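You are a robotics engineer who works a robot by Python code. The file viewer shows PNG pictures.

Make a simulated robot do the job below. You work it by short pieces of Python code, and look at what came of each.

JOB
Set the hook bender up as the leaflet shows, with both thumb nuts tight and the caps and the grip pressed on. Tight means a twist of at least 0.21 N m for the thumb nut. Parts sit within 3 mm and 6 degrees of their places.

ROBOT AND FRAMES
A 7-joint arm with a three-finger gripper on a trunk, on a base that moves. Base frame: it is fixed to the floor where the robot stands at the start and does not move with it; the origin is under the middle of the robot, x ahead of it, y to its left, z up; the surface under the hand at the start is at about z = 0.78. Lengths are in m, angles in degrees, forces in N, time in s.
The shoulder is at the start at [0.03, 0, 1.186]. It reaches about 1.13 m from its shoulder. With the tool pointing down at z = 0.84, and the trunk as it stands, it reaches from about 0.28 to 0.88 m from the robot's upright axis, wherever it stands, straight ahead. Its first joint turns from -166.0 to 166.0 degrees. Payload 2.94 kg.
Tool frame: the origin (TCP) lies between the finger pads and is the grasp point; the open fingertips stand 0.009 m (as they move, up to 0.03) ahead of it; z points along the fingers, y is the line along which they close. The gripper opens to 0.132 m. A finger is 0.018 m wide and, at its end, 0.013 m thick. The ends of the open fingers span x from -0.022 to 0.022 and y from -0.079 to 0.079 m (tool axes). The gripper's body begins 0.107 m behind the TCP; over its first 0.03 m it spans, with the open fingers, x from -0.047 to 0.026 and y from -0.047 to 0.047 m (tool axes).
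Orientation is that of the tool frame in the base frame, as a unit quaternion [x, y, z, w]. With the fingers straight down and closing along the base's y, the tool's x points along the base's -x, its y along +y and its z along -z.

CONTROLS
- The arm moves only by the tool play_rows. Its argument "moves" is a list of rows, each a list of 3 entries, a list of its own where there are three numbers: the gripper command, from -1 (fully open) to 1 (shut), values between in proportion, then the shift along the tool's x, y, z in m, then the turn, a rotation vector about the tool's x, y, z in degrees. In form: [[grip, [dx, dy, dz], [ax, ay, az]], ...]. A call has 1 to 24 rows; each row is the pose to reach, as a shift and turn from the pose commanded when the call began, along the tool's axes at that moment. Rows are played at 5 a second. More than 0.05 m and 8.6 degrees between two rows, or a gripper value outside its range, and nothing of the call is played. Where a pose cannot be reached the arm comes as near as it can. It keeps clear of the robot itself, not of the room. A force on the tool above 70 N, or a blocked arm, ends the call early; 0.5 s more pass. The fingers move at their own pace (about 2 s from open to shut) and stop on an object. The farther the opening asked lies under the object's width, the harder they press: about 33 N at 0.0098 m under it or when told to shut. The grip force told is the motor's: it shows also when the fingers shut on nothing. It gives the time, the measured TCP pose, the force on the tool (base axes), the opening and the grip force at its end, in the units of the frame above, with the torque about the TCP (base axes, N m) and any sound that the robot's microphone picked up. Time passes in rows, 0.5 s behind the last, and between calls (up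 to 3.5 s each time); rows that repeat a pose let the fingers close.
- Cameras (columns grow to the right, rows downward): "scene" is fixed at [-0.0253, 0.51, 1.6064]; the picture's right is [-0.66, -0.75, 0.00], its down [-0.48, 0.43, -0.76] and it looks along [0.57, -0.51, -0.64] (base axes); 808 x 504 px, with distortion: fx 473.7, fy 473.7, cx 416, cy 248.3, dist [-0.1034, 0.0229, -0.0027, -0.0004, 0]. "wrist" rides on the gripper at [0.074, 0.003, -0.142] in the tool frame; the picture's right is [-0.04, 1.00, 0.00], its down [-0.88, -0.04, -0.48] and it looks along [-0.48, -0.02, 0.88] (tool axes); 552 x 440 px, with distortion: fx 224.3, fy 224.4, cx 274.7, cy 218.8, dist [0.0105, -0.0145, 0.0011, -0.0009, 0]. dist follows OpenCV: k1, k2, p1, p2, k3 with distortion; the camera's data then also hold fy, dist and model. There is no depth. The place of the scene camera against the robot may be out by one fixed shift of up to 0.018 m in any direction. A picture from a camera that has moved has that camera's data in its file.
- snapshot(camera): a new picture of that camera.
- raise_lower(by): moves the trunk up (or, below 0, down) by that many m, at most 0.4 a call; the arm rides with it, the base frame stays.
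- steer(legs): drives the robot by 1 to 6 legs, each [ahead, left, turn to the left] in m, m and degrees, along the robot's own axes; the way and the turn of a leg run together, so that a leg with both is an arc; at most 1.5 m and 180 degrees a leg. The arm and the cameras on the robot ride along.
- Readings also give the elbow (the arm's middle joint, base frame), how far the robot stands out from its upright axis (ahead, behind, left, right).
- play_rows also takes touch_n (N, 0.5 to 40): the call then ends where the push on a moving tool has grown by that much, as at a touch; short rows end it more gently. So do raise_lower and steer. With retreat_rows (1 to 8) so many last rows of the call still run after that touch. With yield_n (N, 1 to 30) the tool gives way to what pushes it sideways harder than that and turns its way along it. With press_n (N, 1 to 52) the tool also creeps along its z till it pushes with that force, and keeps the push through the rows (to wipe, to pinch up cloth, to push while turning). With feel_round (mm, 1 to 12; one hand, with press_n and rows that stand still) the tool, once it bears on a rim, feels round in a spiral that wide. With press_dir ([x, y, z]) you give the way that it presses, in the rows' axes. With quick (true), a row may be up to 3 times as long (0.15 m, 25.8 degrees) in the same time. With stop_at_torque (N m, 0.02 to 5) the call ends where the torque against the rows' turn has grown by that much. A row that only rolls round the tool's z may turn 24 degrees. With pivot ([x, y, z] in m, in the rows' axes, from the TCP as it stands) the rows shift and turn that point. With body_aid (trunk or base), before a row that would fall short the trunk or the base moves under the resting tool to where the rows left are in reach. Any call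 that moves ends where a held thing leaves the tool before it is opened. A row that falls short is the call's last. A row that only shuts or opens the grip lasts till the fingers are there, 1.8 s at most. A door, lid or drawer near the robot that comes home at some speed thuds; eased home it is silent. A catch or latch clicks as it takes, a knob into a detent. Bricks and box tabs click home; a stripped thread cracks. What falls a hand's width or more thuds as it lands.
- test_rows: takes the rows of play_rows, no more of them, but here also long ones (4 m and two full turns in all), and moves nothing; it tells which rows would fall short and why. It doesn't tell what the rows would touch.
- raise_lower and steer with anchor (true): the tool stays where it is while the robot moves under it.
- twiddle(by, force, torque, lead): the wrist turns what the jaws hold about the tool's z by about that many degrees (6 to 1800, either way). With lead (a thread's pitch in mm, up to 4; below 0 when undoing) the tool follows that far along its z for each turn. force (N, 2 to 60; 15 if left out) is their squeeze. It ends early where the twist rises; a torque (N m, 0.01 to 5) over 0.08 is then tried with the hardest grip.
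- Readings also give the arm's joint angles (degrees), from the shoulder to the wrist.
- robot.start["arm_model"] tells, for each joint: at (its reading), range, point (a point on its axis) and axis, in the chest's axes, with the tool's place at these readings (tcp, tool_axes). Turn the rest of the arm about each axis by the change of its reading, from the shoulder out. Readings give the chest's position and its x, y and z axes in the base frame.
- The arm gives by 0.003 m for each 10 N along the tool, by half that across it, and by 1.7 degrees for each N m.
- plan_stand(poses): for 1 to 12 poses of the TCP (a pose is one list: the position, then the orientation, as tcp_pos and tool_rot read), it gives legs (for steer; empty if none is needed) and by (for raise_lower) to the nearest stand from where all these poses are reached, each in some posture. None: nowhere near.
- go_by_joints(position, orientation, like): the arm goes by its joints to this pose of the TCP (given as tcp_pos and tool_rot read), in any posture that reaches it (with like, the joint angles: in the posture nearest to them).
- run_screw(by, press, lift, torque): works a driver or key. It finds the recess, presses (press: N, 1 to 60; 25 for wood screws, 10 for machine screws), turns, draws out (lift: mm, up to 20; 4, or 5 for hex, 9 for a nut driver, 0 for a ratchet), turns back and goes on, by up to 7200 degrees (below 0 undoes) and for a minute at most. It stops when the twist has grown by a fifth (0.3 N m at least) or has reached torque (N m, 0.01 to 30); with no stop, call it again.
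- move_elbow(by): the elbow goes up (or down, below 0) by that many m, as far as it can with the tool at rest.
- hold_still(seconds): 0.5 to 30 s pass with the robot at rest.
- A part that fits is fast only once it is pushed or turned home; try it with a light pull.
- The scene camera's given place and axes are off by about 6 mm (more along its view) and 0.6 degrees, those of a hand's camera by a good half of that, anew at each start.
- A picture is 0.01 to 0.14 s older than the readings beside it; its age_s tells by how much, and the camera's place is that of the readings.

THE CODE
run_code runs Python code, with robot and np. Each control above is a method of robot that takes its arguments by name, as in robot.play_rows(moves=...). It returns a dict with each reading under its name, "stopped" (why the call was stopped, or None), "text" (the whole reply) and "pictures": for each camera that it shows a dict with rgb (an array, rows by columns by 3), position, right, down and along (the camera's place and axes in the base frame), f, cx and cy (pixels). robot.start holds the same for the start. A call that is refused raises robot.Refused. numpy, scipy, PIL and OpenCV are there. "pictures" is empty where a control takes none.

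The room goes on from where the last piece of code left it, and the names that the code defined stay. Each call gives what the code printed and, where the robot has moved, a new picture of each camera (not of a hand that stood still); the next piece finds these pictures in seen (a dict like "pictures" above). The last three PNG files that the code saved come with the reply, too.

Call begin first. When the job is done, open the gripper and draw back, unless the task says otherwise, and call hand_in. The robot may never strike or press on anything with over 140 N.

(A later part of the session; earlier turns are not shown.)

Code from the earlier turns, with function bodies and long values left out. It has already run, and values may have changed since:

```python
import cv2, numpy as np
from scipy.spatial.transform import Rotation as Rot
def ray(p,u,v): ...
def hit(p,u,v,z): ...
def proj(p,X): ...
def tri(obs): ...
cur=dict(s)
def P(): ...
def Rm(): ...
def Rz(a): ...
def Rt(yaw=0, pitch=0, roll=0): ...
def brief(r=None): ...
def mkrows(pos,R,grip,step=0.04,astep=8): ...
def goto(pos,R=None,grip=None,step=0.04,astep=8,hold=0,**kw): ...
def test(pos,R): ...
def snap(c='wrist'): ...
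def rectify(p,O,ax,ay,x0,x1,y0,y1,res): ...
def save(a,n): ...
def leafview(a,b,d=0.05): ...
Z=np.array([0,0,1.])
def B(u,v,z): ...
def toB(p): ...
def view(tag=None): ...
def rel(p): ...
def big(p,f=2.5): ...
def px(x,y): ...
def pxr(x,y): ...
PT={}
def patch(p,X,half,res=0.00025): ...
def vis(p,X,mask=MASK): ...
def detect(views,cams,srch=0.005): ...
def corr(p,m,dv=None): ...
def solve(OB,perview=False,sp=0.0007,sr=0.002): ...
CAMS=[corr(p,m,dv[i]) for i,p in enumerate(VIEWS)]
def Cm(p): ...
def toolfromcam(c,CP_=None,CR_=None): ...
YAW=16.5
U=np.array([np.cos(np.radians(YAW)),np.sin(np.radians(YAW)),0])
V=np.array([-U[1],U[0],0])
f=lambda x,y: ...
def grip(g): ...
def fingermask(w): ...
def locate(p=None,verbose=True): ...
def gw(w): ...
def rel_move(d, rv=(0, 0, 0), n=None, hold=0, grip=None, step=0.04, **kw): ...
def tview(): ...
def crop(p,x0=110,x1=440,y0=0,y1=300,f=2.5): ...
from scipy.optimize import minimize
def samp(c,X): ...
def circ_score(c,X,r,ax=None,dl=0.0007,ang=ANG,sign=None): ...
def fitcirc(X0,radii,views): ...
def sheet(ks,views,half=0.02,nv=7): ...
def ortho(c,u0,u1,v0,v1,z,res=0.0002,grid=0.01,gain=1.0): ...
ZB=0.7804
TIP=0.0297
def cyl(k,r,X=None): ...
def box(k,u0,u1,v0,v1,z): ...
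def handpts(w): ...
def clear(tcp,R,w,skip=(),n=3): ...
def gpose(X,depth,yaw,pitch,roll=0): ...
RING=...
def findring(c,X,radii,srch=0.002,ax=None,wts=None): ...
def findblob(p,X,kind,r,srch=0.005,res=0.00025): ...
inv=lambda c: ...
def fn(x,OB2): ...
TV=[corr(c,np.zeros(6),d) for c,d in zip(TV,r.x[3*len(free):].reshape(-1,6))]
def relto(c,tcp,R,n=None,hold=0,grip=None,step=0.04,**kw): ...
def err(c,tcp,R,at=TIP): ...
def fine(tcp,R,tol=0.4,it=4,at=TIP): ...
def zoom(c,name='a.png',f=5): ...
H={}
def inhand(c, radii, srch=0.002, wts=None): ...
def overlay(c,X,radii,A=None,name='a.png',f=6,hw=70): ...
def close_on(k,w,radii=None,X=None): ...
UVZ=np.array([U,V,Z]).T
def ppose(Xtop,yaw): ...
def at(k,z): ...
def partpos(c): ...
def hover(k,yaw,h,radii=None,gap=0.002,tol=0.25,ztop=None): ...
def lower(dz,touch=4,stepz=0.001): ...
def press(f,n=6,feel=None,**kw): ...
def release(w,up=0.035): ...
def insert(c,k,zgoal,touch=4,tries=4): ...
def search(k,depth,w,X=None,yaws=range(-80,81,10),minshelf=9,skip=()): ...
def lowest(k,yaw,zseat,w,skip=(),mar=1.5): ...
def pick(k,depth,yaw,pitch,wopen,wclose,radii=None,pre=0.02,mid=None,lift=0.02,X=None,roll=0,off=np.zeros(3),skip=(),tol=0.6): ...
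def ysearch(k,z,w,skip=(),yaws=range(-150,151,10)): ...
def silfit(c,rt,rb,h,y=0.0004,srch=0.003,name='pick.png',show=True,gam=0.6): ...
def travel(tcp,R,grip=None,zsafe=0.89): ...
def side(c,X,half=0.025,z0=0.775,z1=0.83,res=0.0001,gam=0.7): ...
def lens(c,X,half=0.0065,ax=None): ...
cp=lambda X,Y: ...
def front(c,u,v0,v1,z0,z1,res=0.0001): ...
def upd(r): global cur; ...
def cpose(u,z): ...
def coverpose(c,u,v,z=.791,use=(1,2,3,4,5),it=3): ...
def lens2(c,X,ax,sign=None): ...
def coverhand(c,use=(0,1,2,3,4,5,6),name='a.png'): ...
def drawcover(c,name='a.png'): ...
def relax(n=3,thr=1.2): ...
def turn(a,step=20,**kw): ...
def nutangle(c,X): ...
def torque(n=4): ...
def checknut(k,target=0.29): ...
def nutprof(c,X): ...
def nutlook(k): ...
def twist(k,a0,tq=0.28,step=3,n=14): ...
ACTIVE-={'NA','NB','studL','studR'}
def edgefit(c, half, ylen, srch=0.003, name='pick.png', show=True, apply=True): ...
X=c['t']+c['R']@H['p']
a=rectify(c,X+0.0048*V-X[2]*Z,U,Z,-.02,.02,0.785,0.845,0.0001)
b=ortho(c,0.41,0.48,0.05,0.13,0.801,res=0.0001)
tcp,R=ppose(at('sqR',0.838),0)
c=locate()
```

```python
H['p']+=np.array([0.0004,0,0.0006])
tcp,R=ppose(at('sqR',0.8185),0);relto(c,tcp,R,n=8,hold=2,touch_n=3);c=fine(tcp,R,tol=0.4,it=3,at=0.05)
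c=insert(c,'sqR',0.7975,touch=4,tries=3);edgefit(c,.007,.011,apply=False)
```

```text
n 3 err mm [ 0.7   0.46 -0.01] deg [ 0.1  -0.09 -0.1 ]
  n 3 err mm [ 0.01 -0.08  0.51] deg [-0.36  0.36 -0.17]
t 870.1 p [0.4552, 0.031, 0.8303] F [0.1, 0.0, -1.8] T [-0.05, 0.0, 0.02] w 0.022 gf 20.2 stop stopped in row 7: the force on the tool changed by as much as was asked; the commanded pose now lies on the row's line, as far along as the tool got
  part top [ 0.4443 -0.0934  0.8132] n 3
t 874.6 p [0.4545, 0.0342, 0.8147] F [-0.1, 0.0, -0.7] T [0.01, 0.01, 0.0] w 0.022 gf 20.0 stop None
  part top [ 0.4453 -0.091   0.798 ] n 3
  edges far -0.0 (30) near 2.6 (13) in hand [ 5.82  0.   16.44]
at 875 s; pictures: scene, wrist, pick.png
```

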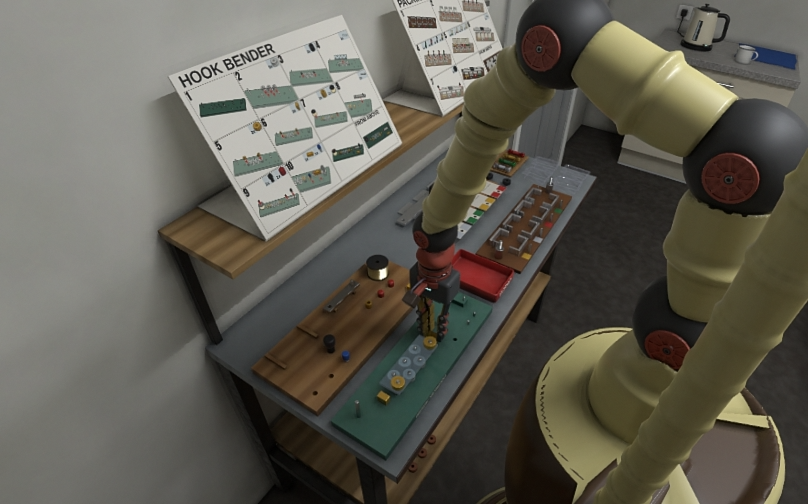

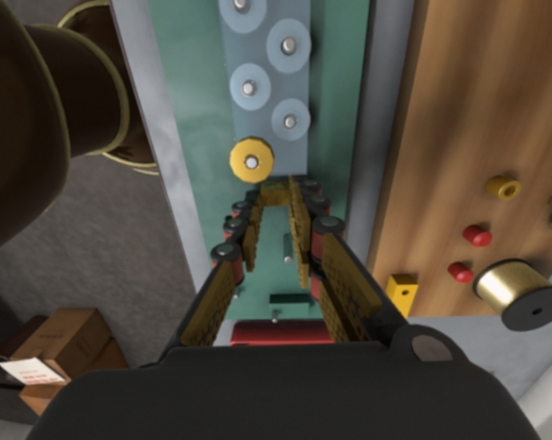

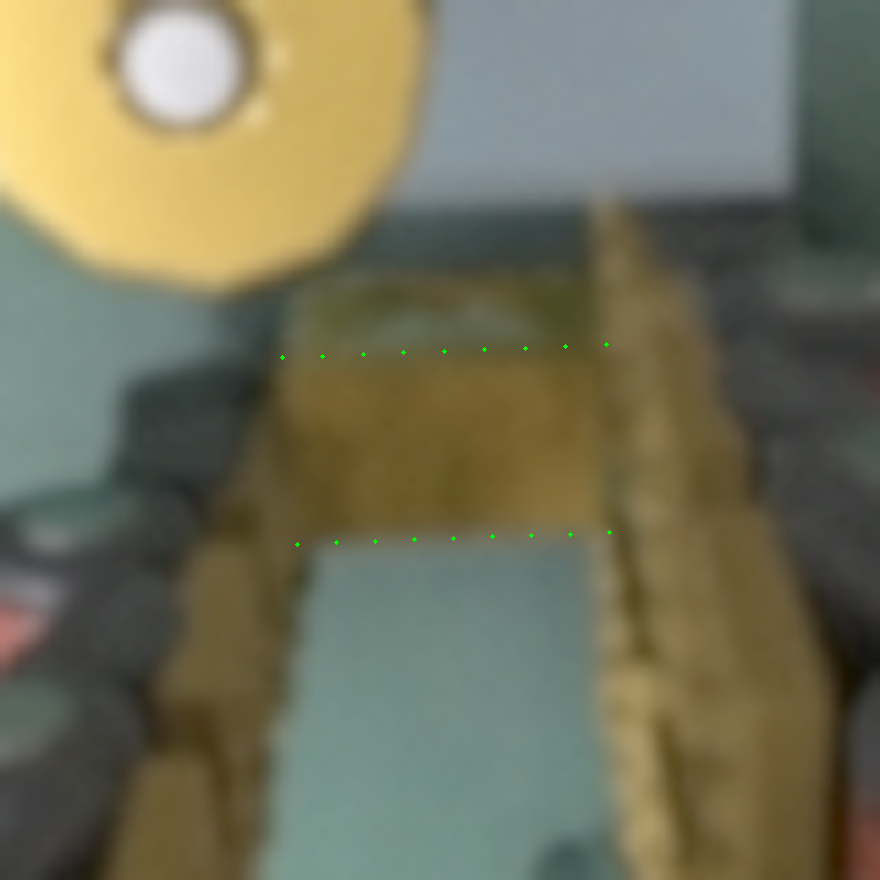

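```python
c=lower(0.002,touch=3)
release(0.030,up=0.04);box('GA_',.4334,.4554,-.0989,-.0849,.7984)
search('bush',.010,.026)
c=pick('bush',.010,0,2,.026,.009,None)
silfit(c,.008,.008,.014)
ysearch('pivot',ZB+.0145,.024)
```

```text
t 875.6 p [0.4545, 0.0343, 0.8146] F [-1.4, -1.1, 0.0] T [-0.01, 0.01, -0.01] w 0.022 gf 19.3 stop stopped in row 3: the force on the tool changed by as much as was asked; the commanded pose now lies on the row's line, as far along as the tool got
  part top [ 0.4453 -0.091   0.7979] n 3
t 878.7 p [0.4546, 0.0341, 0.8541] F [0.1, 0.0, 0.9] T [0.0, 0.02, -0.02] w 0.0301 gf 0.2 stop None
bush (70, np.float64(6.5), ([(23.3, 'rail4'), (24.1, 'capA')], 'floor', 1.0, 'shelf', 9.6))
bush (60, np.float64(4.5), ([(22.7, 'capA'), (22.8, 'rail4')], 'floor', 1.8, 'shelf', 9.8))
bush (-80, np.float64(12.5), ([(21.5, 'rail4'), (23.7, 'lever')], 'floor', -1.3, 'shelf', 9.3))
bush (-60, np.float64(4.5), ([(19.4, 'rail4'), (19.8, 'lever')], 'floor', 1.8, 'shelf', 9.8))
bush ([(6.1, 'capA'), (35.1, 'lever'), (35.4, 'rail3')], 'floor', 2.7, 'shelf', 8.5)
  n 3 err mm [ 0.14  1.34 -0.23] deg [0.05 0.02 0.08]
  n 3 err mm [ 0.41 -0.54  0.24] deg [ 0.04  0.09 -0.44]
  n 3 err mm [ 0.11 -0.23  0.4 ] deg [-0.06  0.07  0.12]
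  at grasp (array([-0.3712, -0.1223,  0.051 ]), array([-0.0219,  0.0679,  0.0332]))
t 889.1 p [0.622, 0.0857, 0.8127] F [-0.7, -0.2, 0.2] T [-0.02, -0.01, -0.03] w 0.0146 gf 17.0 stop None
loc n=2 rms=0.04 [ 0.6207 -0.0942  0.8129] read [ 0.6207 -0.0945  0.8127] rot [-0.22 -2.2  -0.08]
  expected mm [-0.51 -0.03 19.02]
t 890.5 p [0.6216, 0.0854, 0.832] F [0.4, 0.8, -0.2] T [0.02, 0.02, 0.0] w 0.0146 gf 17.4 stop None
  sil top -0.2 bottom -1.2 scores 5.5 4.0 in hand [-1.21  0.4  19.05]
120 ([(25.3, 'GA_'), (32.1, 'd1')], 'floor', 3.0, 'shelf', 159.6)
110 ([(24.2, 'GA_'), (30.4, 'd1')], 'floor', 3.0, 'shelf', 161.4)
-100 ([(23.1, 'GA_'), (37.0, 'd1')], 'floor', 3.0, 'shelf', 166.3)
100 ([(21.3, 'GA_'), (27.0, 'd1')], 'floor', 3.0, 'shelf', 163.4)
130 ([(21.0, 'GA_'), (31.7, 'd1')], 'floor', 3.0, 'shelf', 158.0)
-110 ([(20.7, 'GA_'), (41.6, 'd1')], 'floor', 3.0, 'shelf', 164.2)
at 891 s; pictures: scene, wrist, pick.png
```

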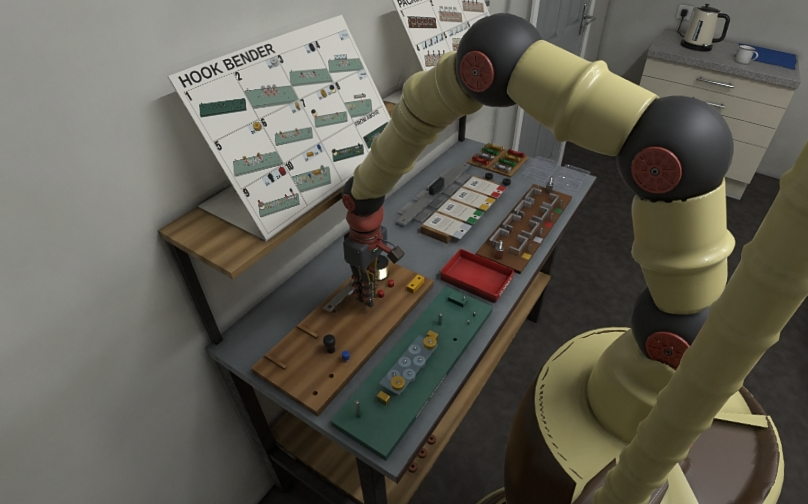

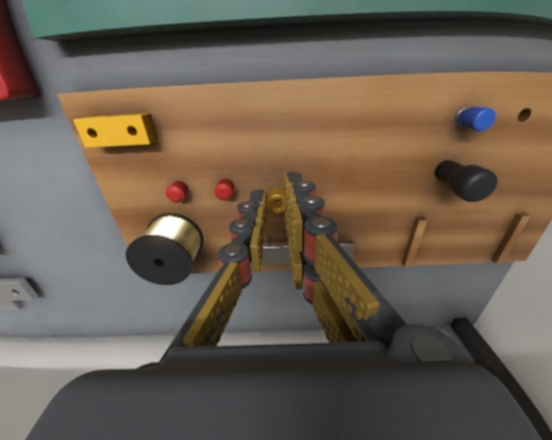

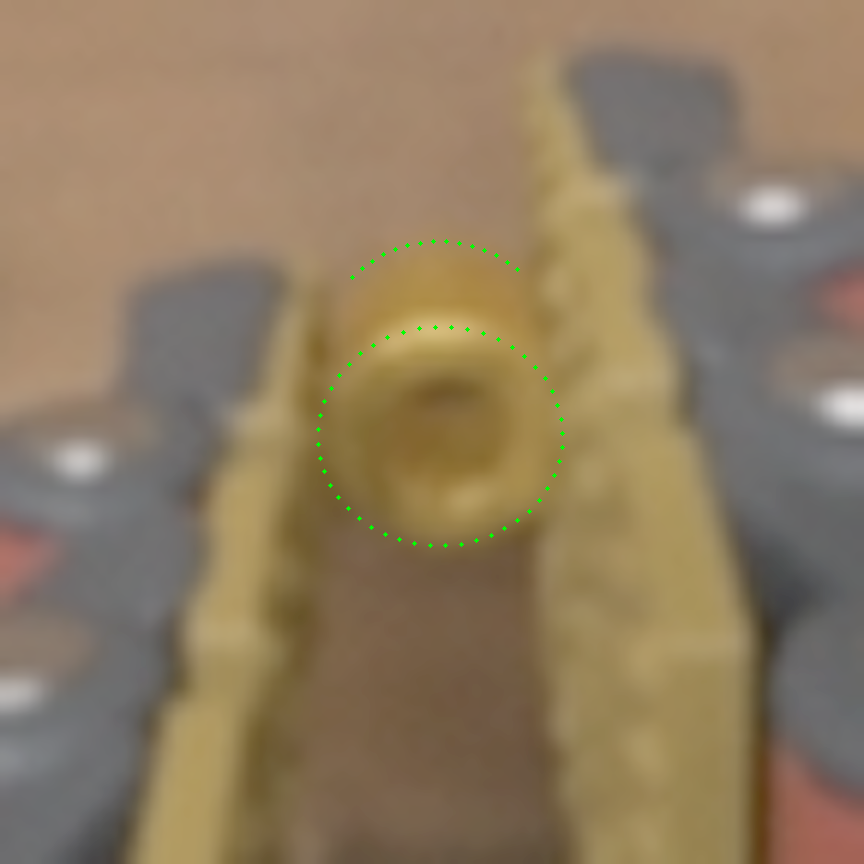

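```python
H['p'][0]=-0.0007;H['R']=Rt(YAW,1).T@UVZ
c=hover('pivot',80,.014,None,tol=0.35);silfit(c,.008,.008,.014)
c=insert(c,'pivot',0.812,tries=3)
if partpos(c)[2]<0.816: c=insert(c,'pivot',ZB+.0138,tries=3)
zoom(c)
```

```text
n 6 err mm [ 0.4   0.12 -0.3 ] deg [-0.1   0.09 -0.33]
  n 6 err mm [-0.27  0.15 -0.4 ] deg [ 0.24 -0.16  0.14]
  sil top -0.2 bottom -0.4 scores 5.8 5.1 in hand [-1.    0.4  19.06]
t 899.2 p [0.4733, -0.0058, 0.8457] F [2.9, 0.7, -1.1] T [0.04, -0.06, 0.02] w 0.0146 gf 16.4 stop stopped in row 7: the force on the tool changed by as much as was asked; the commanded pose now lies on the row's line, as far along as the tool got
  part top [ 0.4532 -0.139   0.8259] n 6
t 901.1 p [0.4736, -0.0055, 0.8432] F [2.7, 3.1, -1.0] T [0.15, -0.06, -0.03] w 0.0146 gf 17.0 stop stopped in row 4: the force on the tool changed by as much as was asked; the commanded pose now lies on the row's line, as far along as the tool got
  part top [ 0.4534 -0.1391  0.8243] n 6
t 904.6 p [0.4746, -0.0057, 0.8302] F [2.9, 1.0, 1.2] T [0.04, -0.04, 0.02] w 0.0146 gf 17.2 stop None
  part top [ 0.4533 -0.1391  0.8123] n 6
t 907.6 p [0.472, -0.0064, 0.8229] F [4.3, 1.3, -0.9] T [0.04, -0.07, 0.0] w 0.0146 gf 16.9 stop stopped in row 13: the force on the tool changed by as much as was asked; the commanded pose now lies on the row's line, as far along as the tool got
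  part top [ 0.4534 -0.1391  0.8035] n 5
t 909.8 p [0.4732, -0.0061, 0.8203] F [2.6, 0.9, 0.6] T [0.04, -0.05, -0.03] w 0.0146 gf 16.9 stop stopped in row 6: the force on the tool changed by as much as was asked; the commanded pose now lies on the row's line, as far along as the tool got
  part top [ 0.4534 -0.1391  0.8014] n 5
t 912.2 p [0.4734, -0.006, 0.8153] F [4.4, 1.1, 1.3] T [0.03, -0.12, 0.02] w 0.0146 gf 17.3 stop None
  part top [ 0.4534 -0.139   0.7957] n 5
at 912 s; pictures: scene, wrist, pick.png, a.png
```

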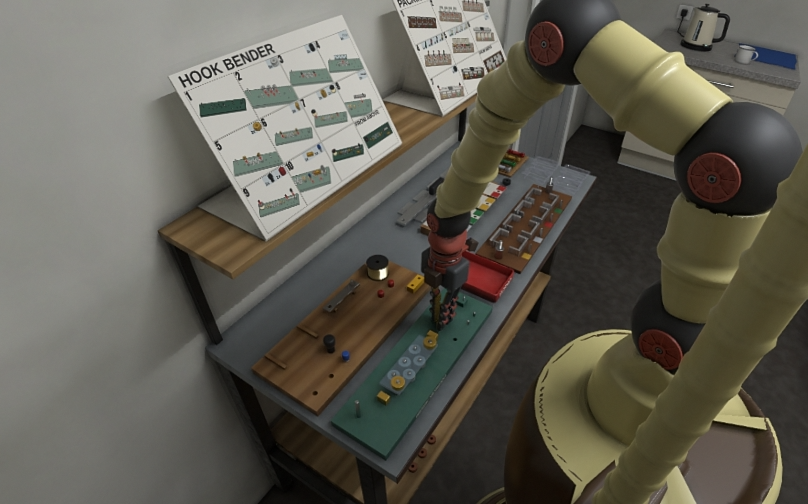

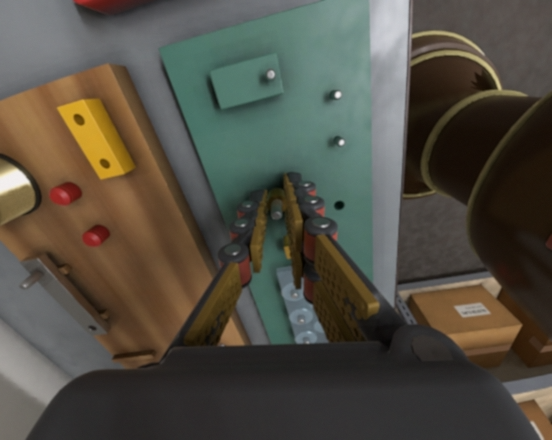

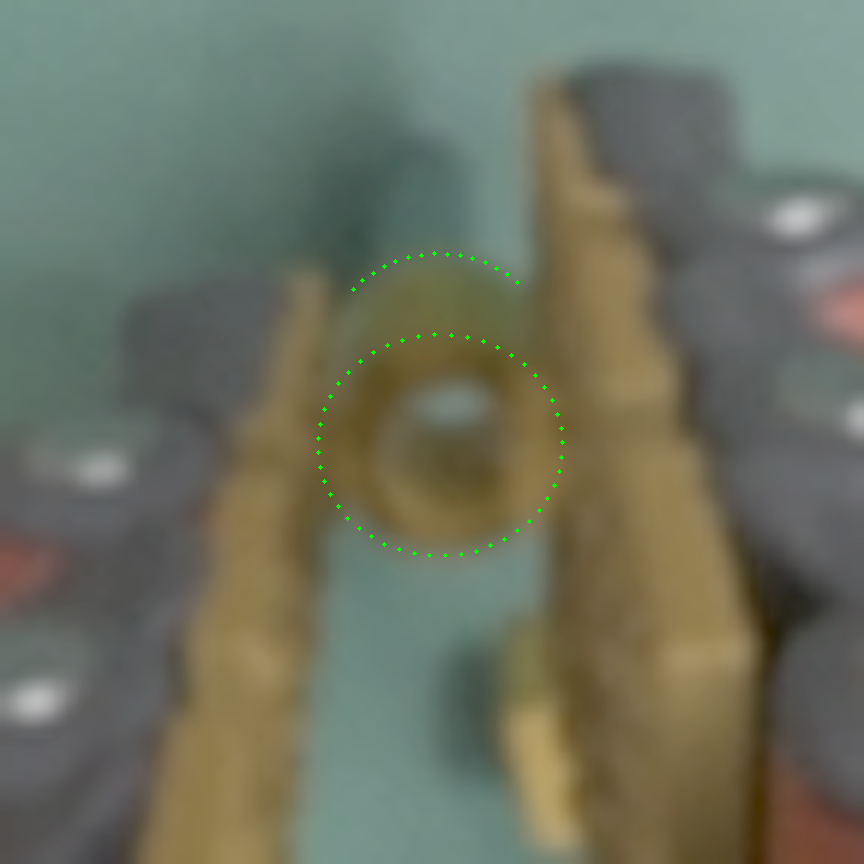

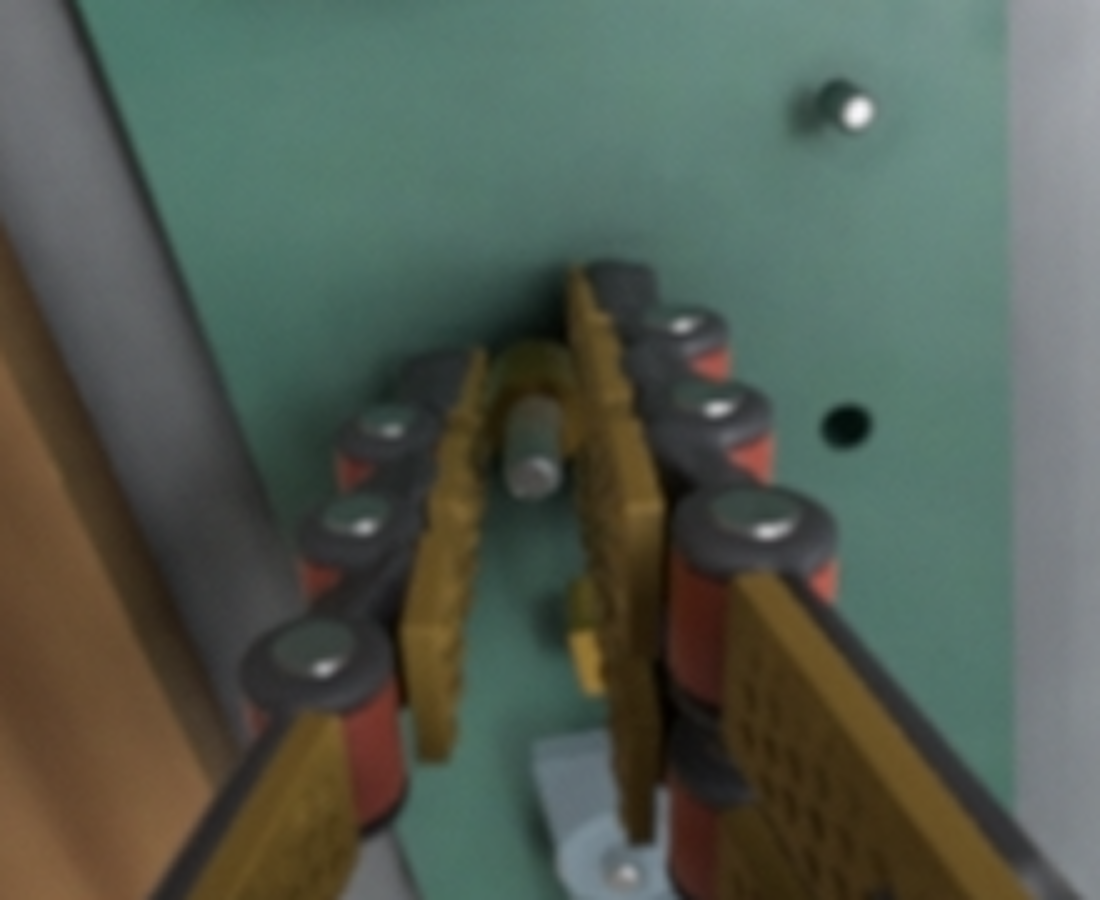

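```python
c=lower(0.002,touch=4);release(0.024,up=0.04);cyl('bush_',.008,at('pivot',ZB+.014));ACTIVE.add('pivot')
c=locate();overlay(c,at('pivot',ZB+.014),[.008],name='b.png')
def pathcheck(poses,w,skip=()):
    p,R=P(),Rm();worst=(99,99)
    for q,Rq in poses:
        rv=Rot.from_matrix(R.T@Rq).as_rotvec()
        for t in np.linspace(0,1,12):
            cl=clear(p+(q-p)*t,R@Rot.from_rotvec(rv*t).as_matrix(),w,skip=skip,n=1);worst=(min(worst[0],cl[0][0][0]),min(worst[1],cl[4]))
        p,R=q,Rq
    print('path clear parts/shelf',worst);return worst
tcp,R=gpose(PT['spool'],.0135,0,12);print(clear(tcp,R,.07,skip=['spool']))
way=[(P()+0.03*Z,Rm()),(B(0.58,-0.1985,0.885),R),(tcp-R[:,2]*0.028-0.015*U,R),(tcp-R[:,2]*0.022,R)]
w=pathcheck(way,.07)
if min(w)>3:
    for q,Rq in way: goto(q,Rq,grip=gw(0.07),hold=1)
    c=fine(*way[-1],tol=0.7,it=2)
    Q,sc=findring(c,PT['spool'],RING['spool']);print(toB(Q),sc);overlay(c,Q,RING['spool'])
```

```text
t 913.5 p [0.4741, -0.0057, 0.8136] F [-0.8, 1.5, -0.3] T [0.01, 0.0, 0.01] w 0.0146 gf 17.4 stop stopped in row 3: the force on the tool changed by as much as was asked; the commanded pose now lies on the row's line, as far along as the tool got
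  part top [ 0.4535 -0.1391  0.7942] n 5
t 916.3 p [0.4726, -0.0057, 0.8513] F [0.6, -0.2, 0.4] T [0.03, -0.02, 0.0] w 0.0236 gf 0.1 stop None
loc n=5 rms=0.11 [ 0.4522 -0.1407  0.8524] read [ 0.4515 -0.1397  0.8513] rot [ -0.54  -1.13 -80.16]
([(22.8, 'lever'), (24.8, 'capA'), (26.8, 'levp')], 'floor', 23.4, 'shelf', 9.5)
path clear parts/shelf (11.3, 8.2)
  n 3 err mm [1.33 0.44 1.98] deg [-0.12 -0.04  0.05]
  n 3 err mm [-1.44 -0.03 -0.68] deg [-0.06 -0.03  0.04]
  n 3 err mm [-0.03  0.25 -0.33] deg [-0.1  -0.04  0.02]
[ 0.6698 -0.1986  0.8218] 11.638201713562012
at 924 s; pictures: scene, wrist, b.png, a.png
```

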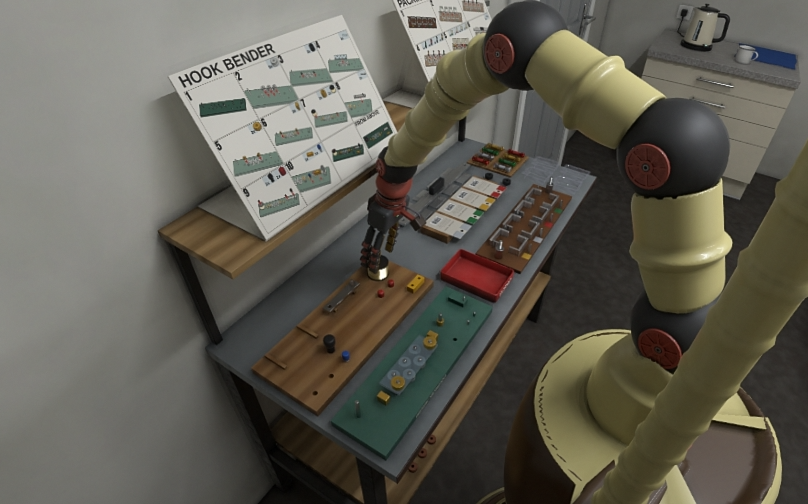

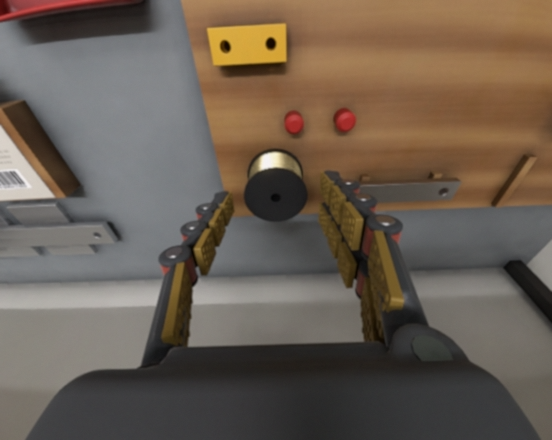

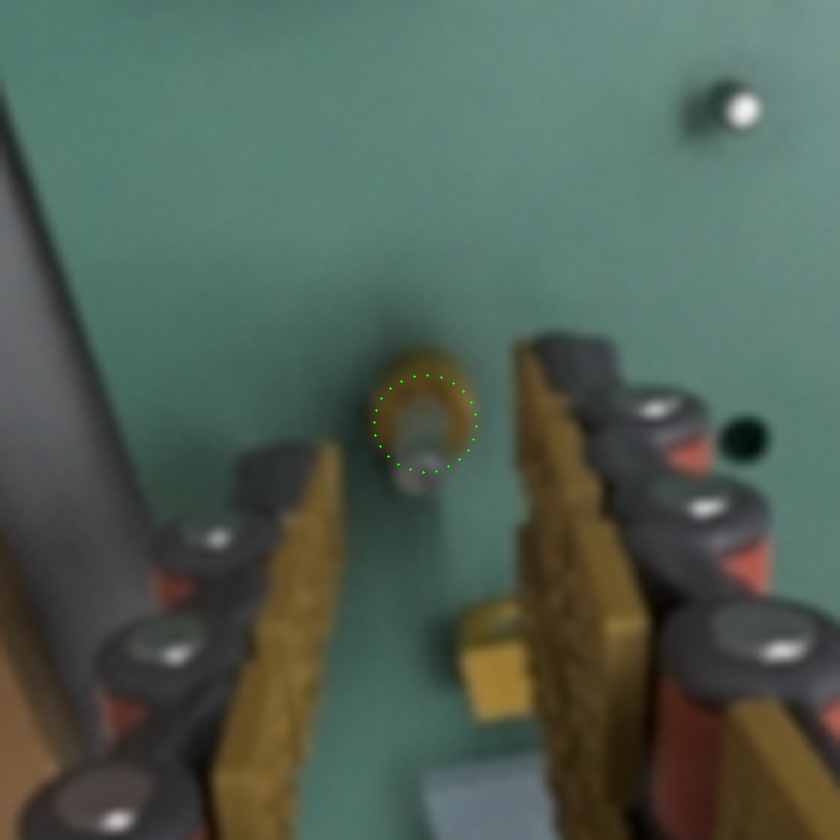

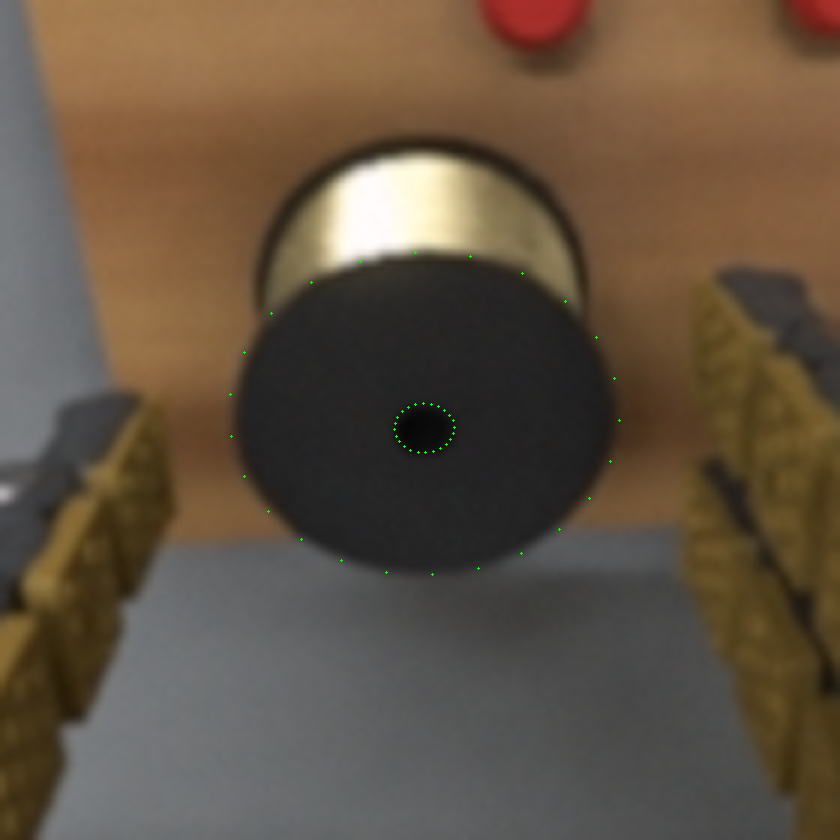

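```python
tcp=PT['spool']-0.0015*Z-R[:,2]*(TIP-0.012);print(clear(tcp,R,.07,skip=['spool']))
r=relto(c,tcp,R,n=8,hold=2,touch_n=4);c=locate();print(err(c,tcp,R))
c=close_on('spool',0.043,RING['spool'])
r=rel_move(-Rm()[:,2]*0.022-0.002*U,n=8,hold=3,touch_n=12);brief();c=locate();print(cur.get('mean force'))
inhand(c,RING['spool'])
def spoolfit(c,name='a.png'):
    A=c['R']@H['R'];X=c['t']+c['R']@H['p'];ax=A[:,2];xh=c['R'][:,0]-ax*(ax@c['R'][:,0]);xh/=np.linalg.norm(xh);yh=np.cross(xh,ax)*np.sign(np.cross(xh,ax)@c['R'][:,1])
    an=np.radians(np.linspace(-55,55,25));Xb=X-.0418*ax
    g=[(circ_score(c,Xb+a*xh+b*yh,.028,(xh,yh),ang=an,sign=-1),a,b) for a in np.arange(-.004,.004,.0002) for b in np.arange(-.001,.0011,.0002)]
    sc,a,b=max(g);print('  bottom offset mm x %.1f y %.1f score %.1f'%(a*1e3,b*1e3,sc))
    im=overlay(c,X,RING['spool'],A,name=None);im2=overlay(c,Xb,(.028,),A,name=None);save(np.hstack([im,im2]),name);return a,b
spoolfit(c)
```

```text
([(22.6, 'lever'), (26.7, 'levp'), (27.1, 'capA')], 'floor', 23.6, 'shelf', 7.1)
loc n=3 rms=0.12 [ 0.6648 -0.1984  0.8369] read [ 0.6655 -0.1989  0.8375] rot [  0.07 -12.08  -0.06]
(array([-1.0449,  0.0334, -0.7749]), array([-0.0455, -0.0985,  0.0496]))
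t 928.0 p [0.695, -0.0019, 0.8379] F [0.5, 0.2, 0.7] T [-0.02, 0.08, -0.04] w 0.054 gf 32.8 stop None
loc n=2 rms=0.03 [ 0.665  -0.1989  0.8381] read [ 0.6658 -0.1992  0.8379] rot [ -0.44 -11.77   0.09]
  expected mm [-1.13  0.33 16.81]
  in hand mm [-1.68  0.2  16.92] score 10.9
t 930.4 p [0.6887, -0.0039, 0.8598] F [0.4, -0.4, -3.9] T [0.0, 0.02, 0.0] w 0.054 gf 32.4 stop None
loc n=2 rms=0.06 [ 0.6591 -0.1989  0.8595] read [ 0.6592 -0.1993  0.8598] rot [ -0.35 -11.68   0.01]
[-0.09, 0.04, -3.95]
  in hand mm [-1.59  0.16 16.9 ] score 11.3
  bottom offset mm x -2.2 y 0.0 score 5.1
at 930 s; pictures: scene, wrist, a.png
```

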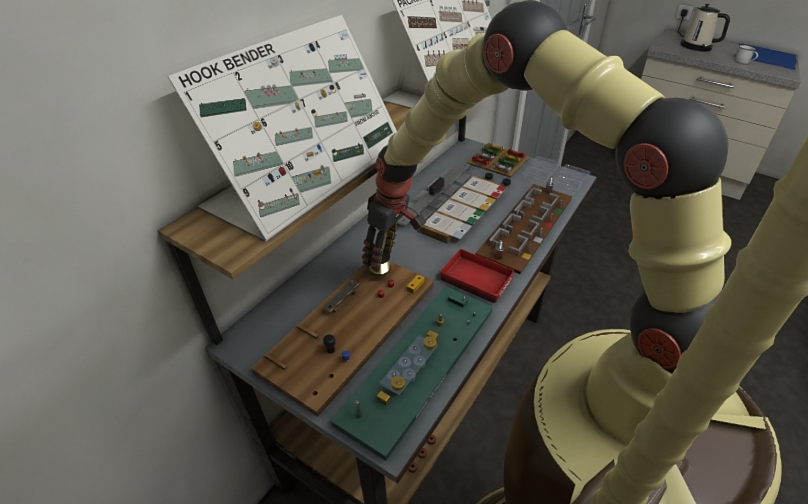

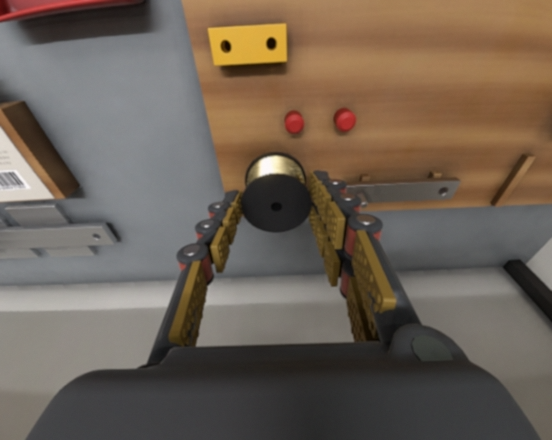

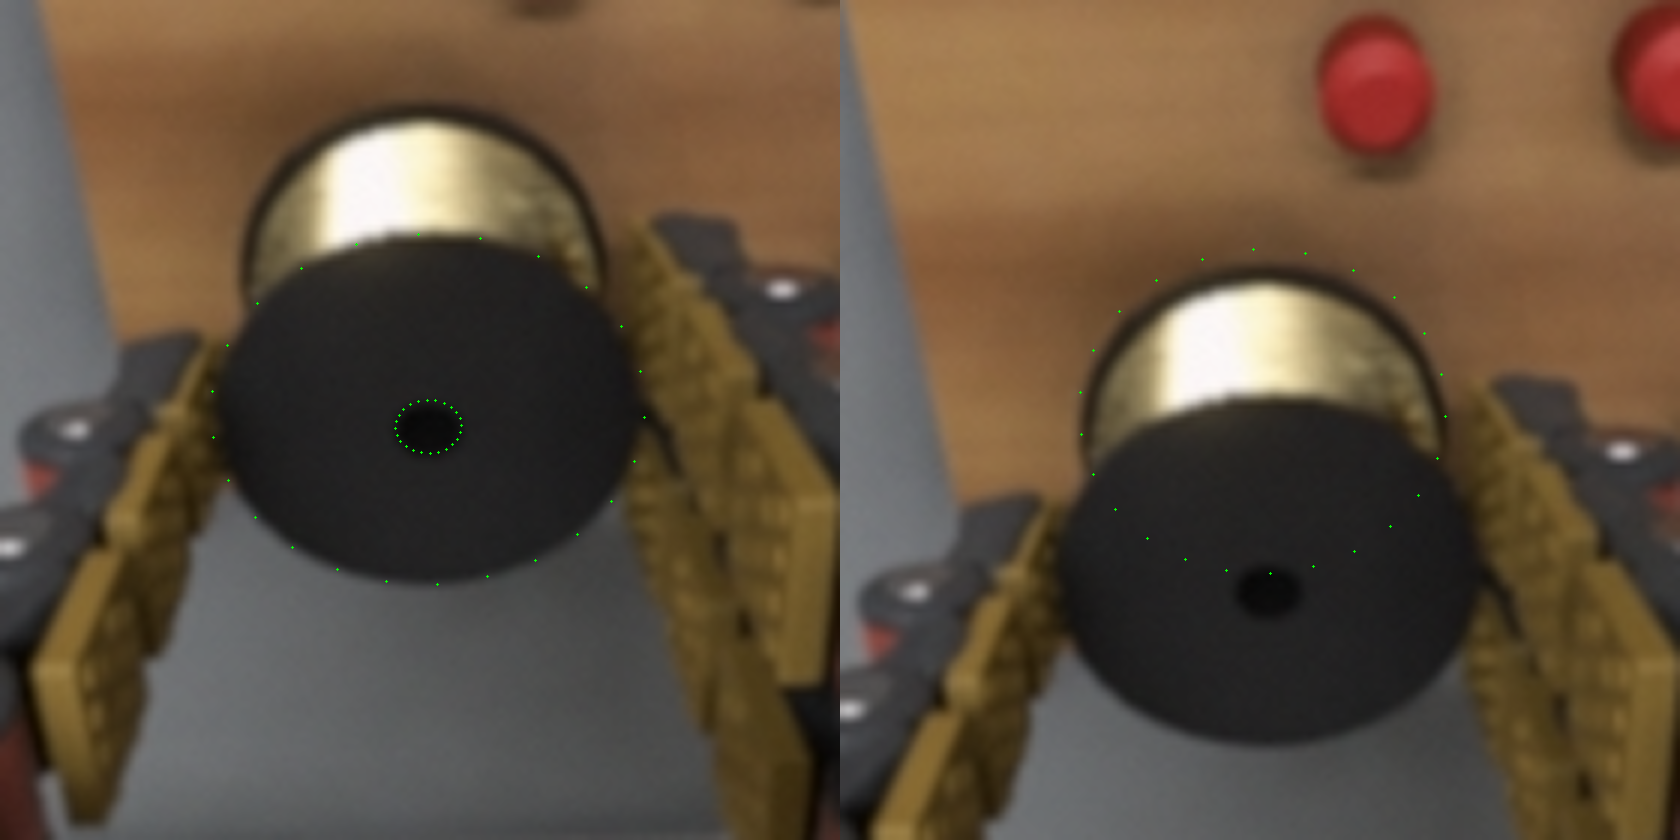

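```python
def spoolscore(cc,X,r,h,tilt=0):
    d=cc['position']-X;d[2]=0;d/=np.linalg.norm(d);yh=np.cross(Z,d)
    return circ_score(cc,X,r,(d,yh),sign=-1,ang=np.radians(np.linspace(70,290,45)))+0.5*circ_score(cc,X,.0042,(d,yh),sign=-1)+circ_score(cc,X-h*Z+tilt*d,r,(d,yh),ang=np.radians(np.linspace(-60,60,25)),sign=-1)
vs=[TV[5],TV[6],TV[7],CAMS[3]]
f=lambda x:-sum(spoolscore(q,B(.6695+x[0]*1e-3,-.1985+x[1]*1e-3,.8218+x[2]*1e-3),.028+x[3]*1e-3,.8218+x[2]*1e-3-.780) for q in vs)
r=min((minimize(f,x0,method='Nelder-Mead',options=dict(initial_simplex=np.vstack([x0,x0+np.eye(4)*.7]))) for x0 in(np.zeros(4),np.array([1,0,-2,-.5]))),key=lambda r:r.fun);print(r.x,r.fun)
SX=B(.6695+r.x[0]*1e-3,-.1985+r.x[1]*1e-3,.8218+r.x[2]*1e-3);SR=.028+r.x[3]*1e-3;SHh=SX[2]-.780
X0=c['t']+c['R']@H['p']+(SX[2]-.8218)*Z
f=lambda x:-spoolscore(c,X0+B(x[0],x[1],0)*1e-3,SR,SHh,x[2]*1e-3)
r=min((minimize(f,x0,method='Nelder-Mead',options=dict(initial_simplex=np.vstack([x0,x0+np.eye(3)*.7]))) for x0 in(np.zeros(3),np.array([1,0,-1.]))),key=lambda r:r.fun);print('in hand',r.x,r.fun)
```

```text
[ 1.6532 -0.207  -1.3029 -0.5184] -51.98030090332031
in hand [ 1.7336 -0.0745  0.1422] -12.080978393554688
at 930 s; pictures: none, as the robot has not moved
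```

```python
H['p']=c['R'].T@(X0+B(r.x[0],r.x[1],0)*1e-3-c['t']);print(H['p'])
R=Rm();way=[(P()-0.045*U+0.015*Z,R),(B(0.54,-0.19,0.915),R)]
w=pathcheck(way,.055)
for q,Rq in way: goto(q,Rq,step=0.015)
tcp,R=ppose(at('spoolpin',0.895),0);goto(tcp,R,step=0.025,hold=1);brief()
ACTIVE.discard('spoolpin')
tcp,R=ppose(at('spoolpin',0.8315+SHh+0.003),0);goto(tcp,R,step=0.005,hold=3)
c=locate();X0=c['t']+c['R']@H['p']
f=lambda x:-spoolscore(c,X0+B(x[0],x[1],0)*1e-3,SR,SHh,x[2]*1e-3)
r=minimize(f,np.zeros(3),method='Nelder-Mead',options=dict(initial_simplex=np.vstack([np.zeros(3),np.eye(3)*.7])));print('in hand change',r.x,r.fun)
c=fine(tcp,R,tol=0.35,it=3,at=0.055)
overlay(c,c['t']+c['R']@H['p'],(SR,.0042),c['R']@H['R'])
```

```text
[-0.003   0.0001  0.0185]
path clear parts/shelf (35.0, 6.4)
t 936.8 p [0.3952, 0.2695, 0.9093] F [-0.5, 0.6, -4.0] T [0.02, 0.05, 0.0] w 0.054 gf 32.7 stop None
loc n=5 rms=0.14 [0.4587 0.1487 0.8935] read [0.4582 0.1482 0.8939] rot [ -0.19 -11.81   0.01]
in hand change [ 0.1054 -0.0179  0.1364] -12.354398727416992
  n 5 err mm [1.32 0.92 0.94] deg [-0.23 -0.11  0.06]
  n 5 err mm [ 0.28 -0.27  0.07] deg [0.44 0.02 0.13]
at 939 s; pictures: scene, wrist, a.png
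```

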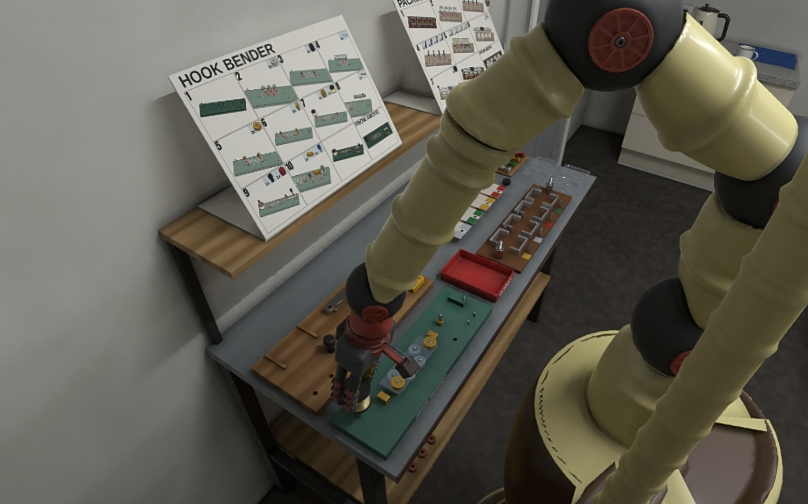

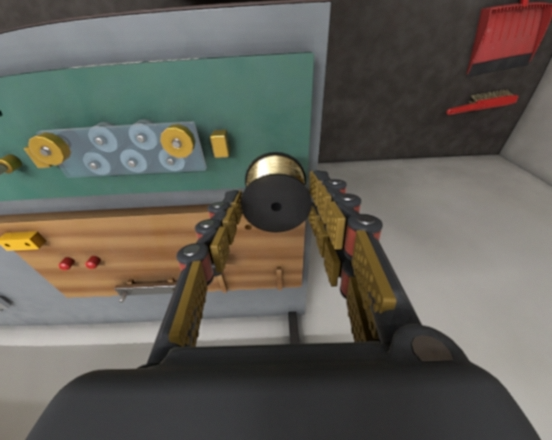

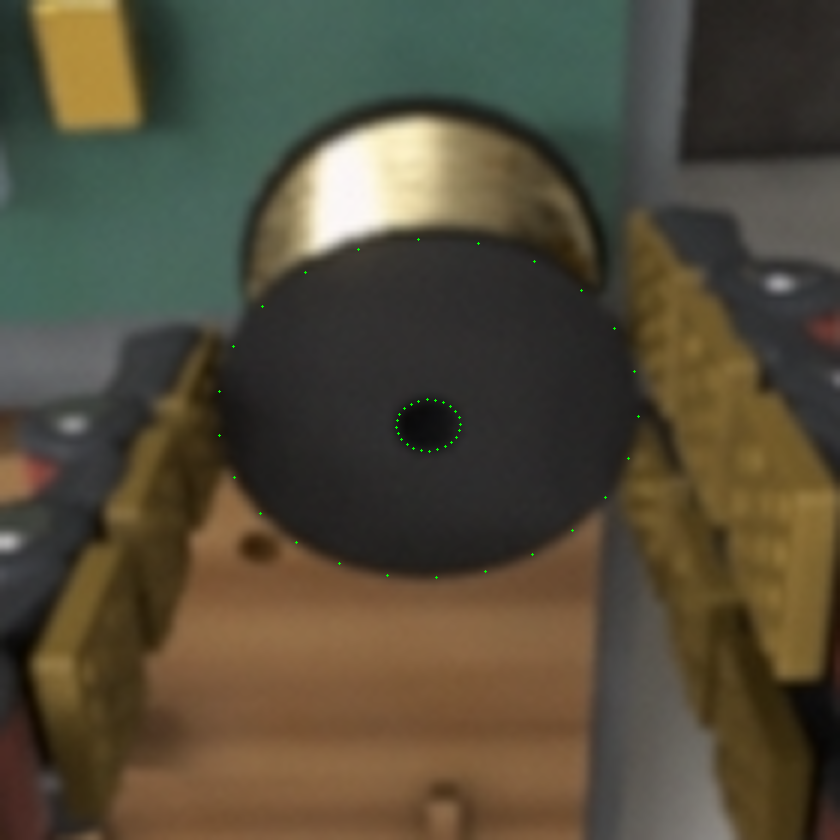

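```python
c=insert(c,'spoolpin',0.858,touch=3.5,tries=3)
overlay(c,c['t']+c['R']@H['p'],(SR,.0042),c['R']@H['R'])
```

```text
t 943.1 p [0.3968, 0.2714, 0.8756] F [0.9, -0.1, -5.3] T [-0.01, 0.05, 0.0] w 0.054 gf 33.0 stop None
  part top [0.4645 0.1477 0.8574] n 5
at 943 s; pictures: scene, wrist, a.png
```

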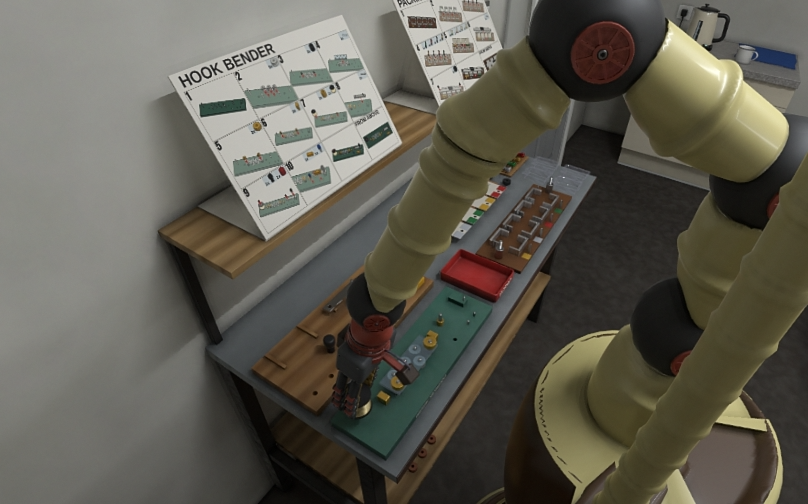

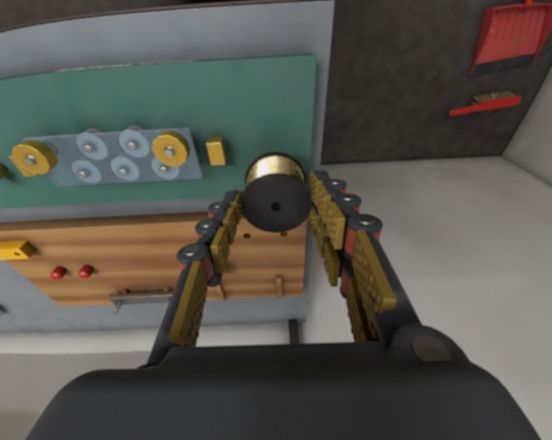

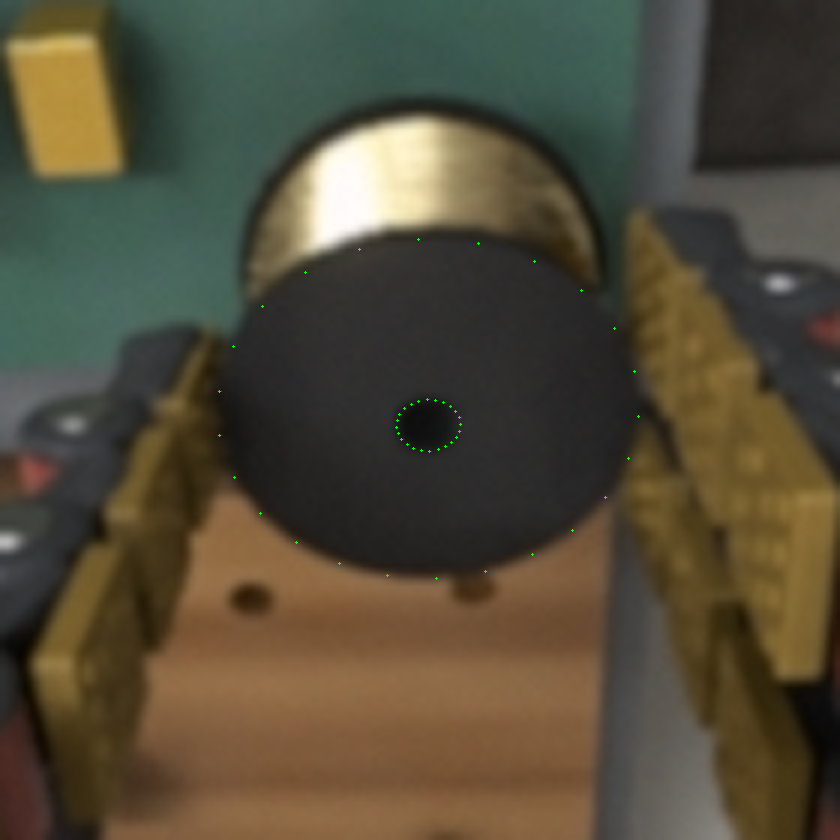

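```python
c=insert(c,'spoolpin',0.838,touch=5,tries=3);c=insert(c,'spoolpin',0.8195,touch=5,tries=2)
print(cur['wrist_force'])
release(0.068,up=0.035);cyl('spool_',.0275,at('spoolpin',.821))
c=locate();overlay(c,at('spoolpin',.8207),(SR,.0042),name='c.png')
travel(B(0.52,-0.19,0.87),Rt(YAW,0),grip=-1);c1=locate()
goto(B(0.60,-0.08,0.88),Rt(YAW,15));goto(B(0.735,-0.075,0.865),Rt(YAW,30),hold=3);LV=[locate()]
goto(B(0.735,-0.02,0.865),Rt(YAW,30),hold=3);LV.append(locate());goto(B(0.735,-0.14,0.865),Rt(YAW,30),hold=3);LV.append(locate())
goto(B(0.60,-0.08,0.88),Rt(YAW,15))
save(ortho(c1,0.42,0.49,-0.25,-0.11,0.7944,res=0.0001),'a.png')
save(np.vstack([ortho(q,0.67,0.715,-0.145,-0.005,0.796,res=0.0001) for q in LV]),'b.png')
```

```text
t 947.5 p [0.3979, 0.271, 0.8558] F [0.3, 1.6, -3.2] T [0.04, 0.03, 0.03] w 0.054 gf 33.2 stop None
  part top [0.465  0.1473 0.8388] n 3
t 951.9 p [0.3957, 0.2717, 0.839] F [-0.7, 0.1, -2.0] T [-0.1, 0.06, -0.03] w 0.054 gf 32.6 stop None
  part top [0.4643 0.1481 0.8209] n 4
[-0.7, 0.1, -2.0]
t 955.0 p [0.39, 0.2692, 0.8718] F [-0.7, 0.5, 0.2] T [-0.01, -0.01, 0.02] w 0.0682 gf 0.0 stop None
loc n=5 rms=0.10 [0.45   0.1471 0.8719] read [0.4504 0.1473 0.8718] rot [ -0.71 -11.74   0.01]
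loc n=7 rms=0.16 [ 0.5195 -0.1896  0.8697] read [ 0.5187 -0.1896  0.869 ] rot [ 0.27  0.13 -0.04]
loc n=0 rms=0.00 [ 0.7342 -0.0733  0.8642] read [ 0.7344 -0.0735  0.8644] rot [ -0.07 -30.25  -0.1 ]
loc n=0 rms=0.00 [ 0.735  -0.019   0.8646] read [ 0.7349 -0.0189  0.8649] rot [  0.18 -29.8   -0.26]
loc n=0 rms=0.00 [ 0.7341 -0.1423  0.8661] read [ 0.7341 -0.1429  0.8658] rot [ -0.01 -29.9    0.14]
at 967 s; pictures: scene, wrist, c.png, a.png, b.png
```

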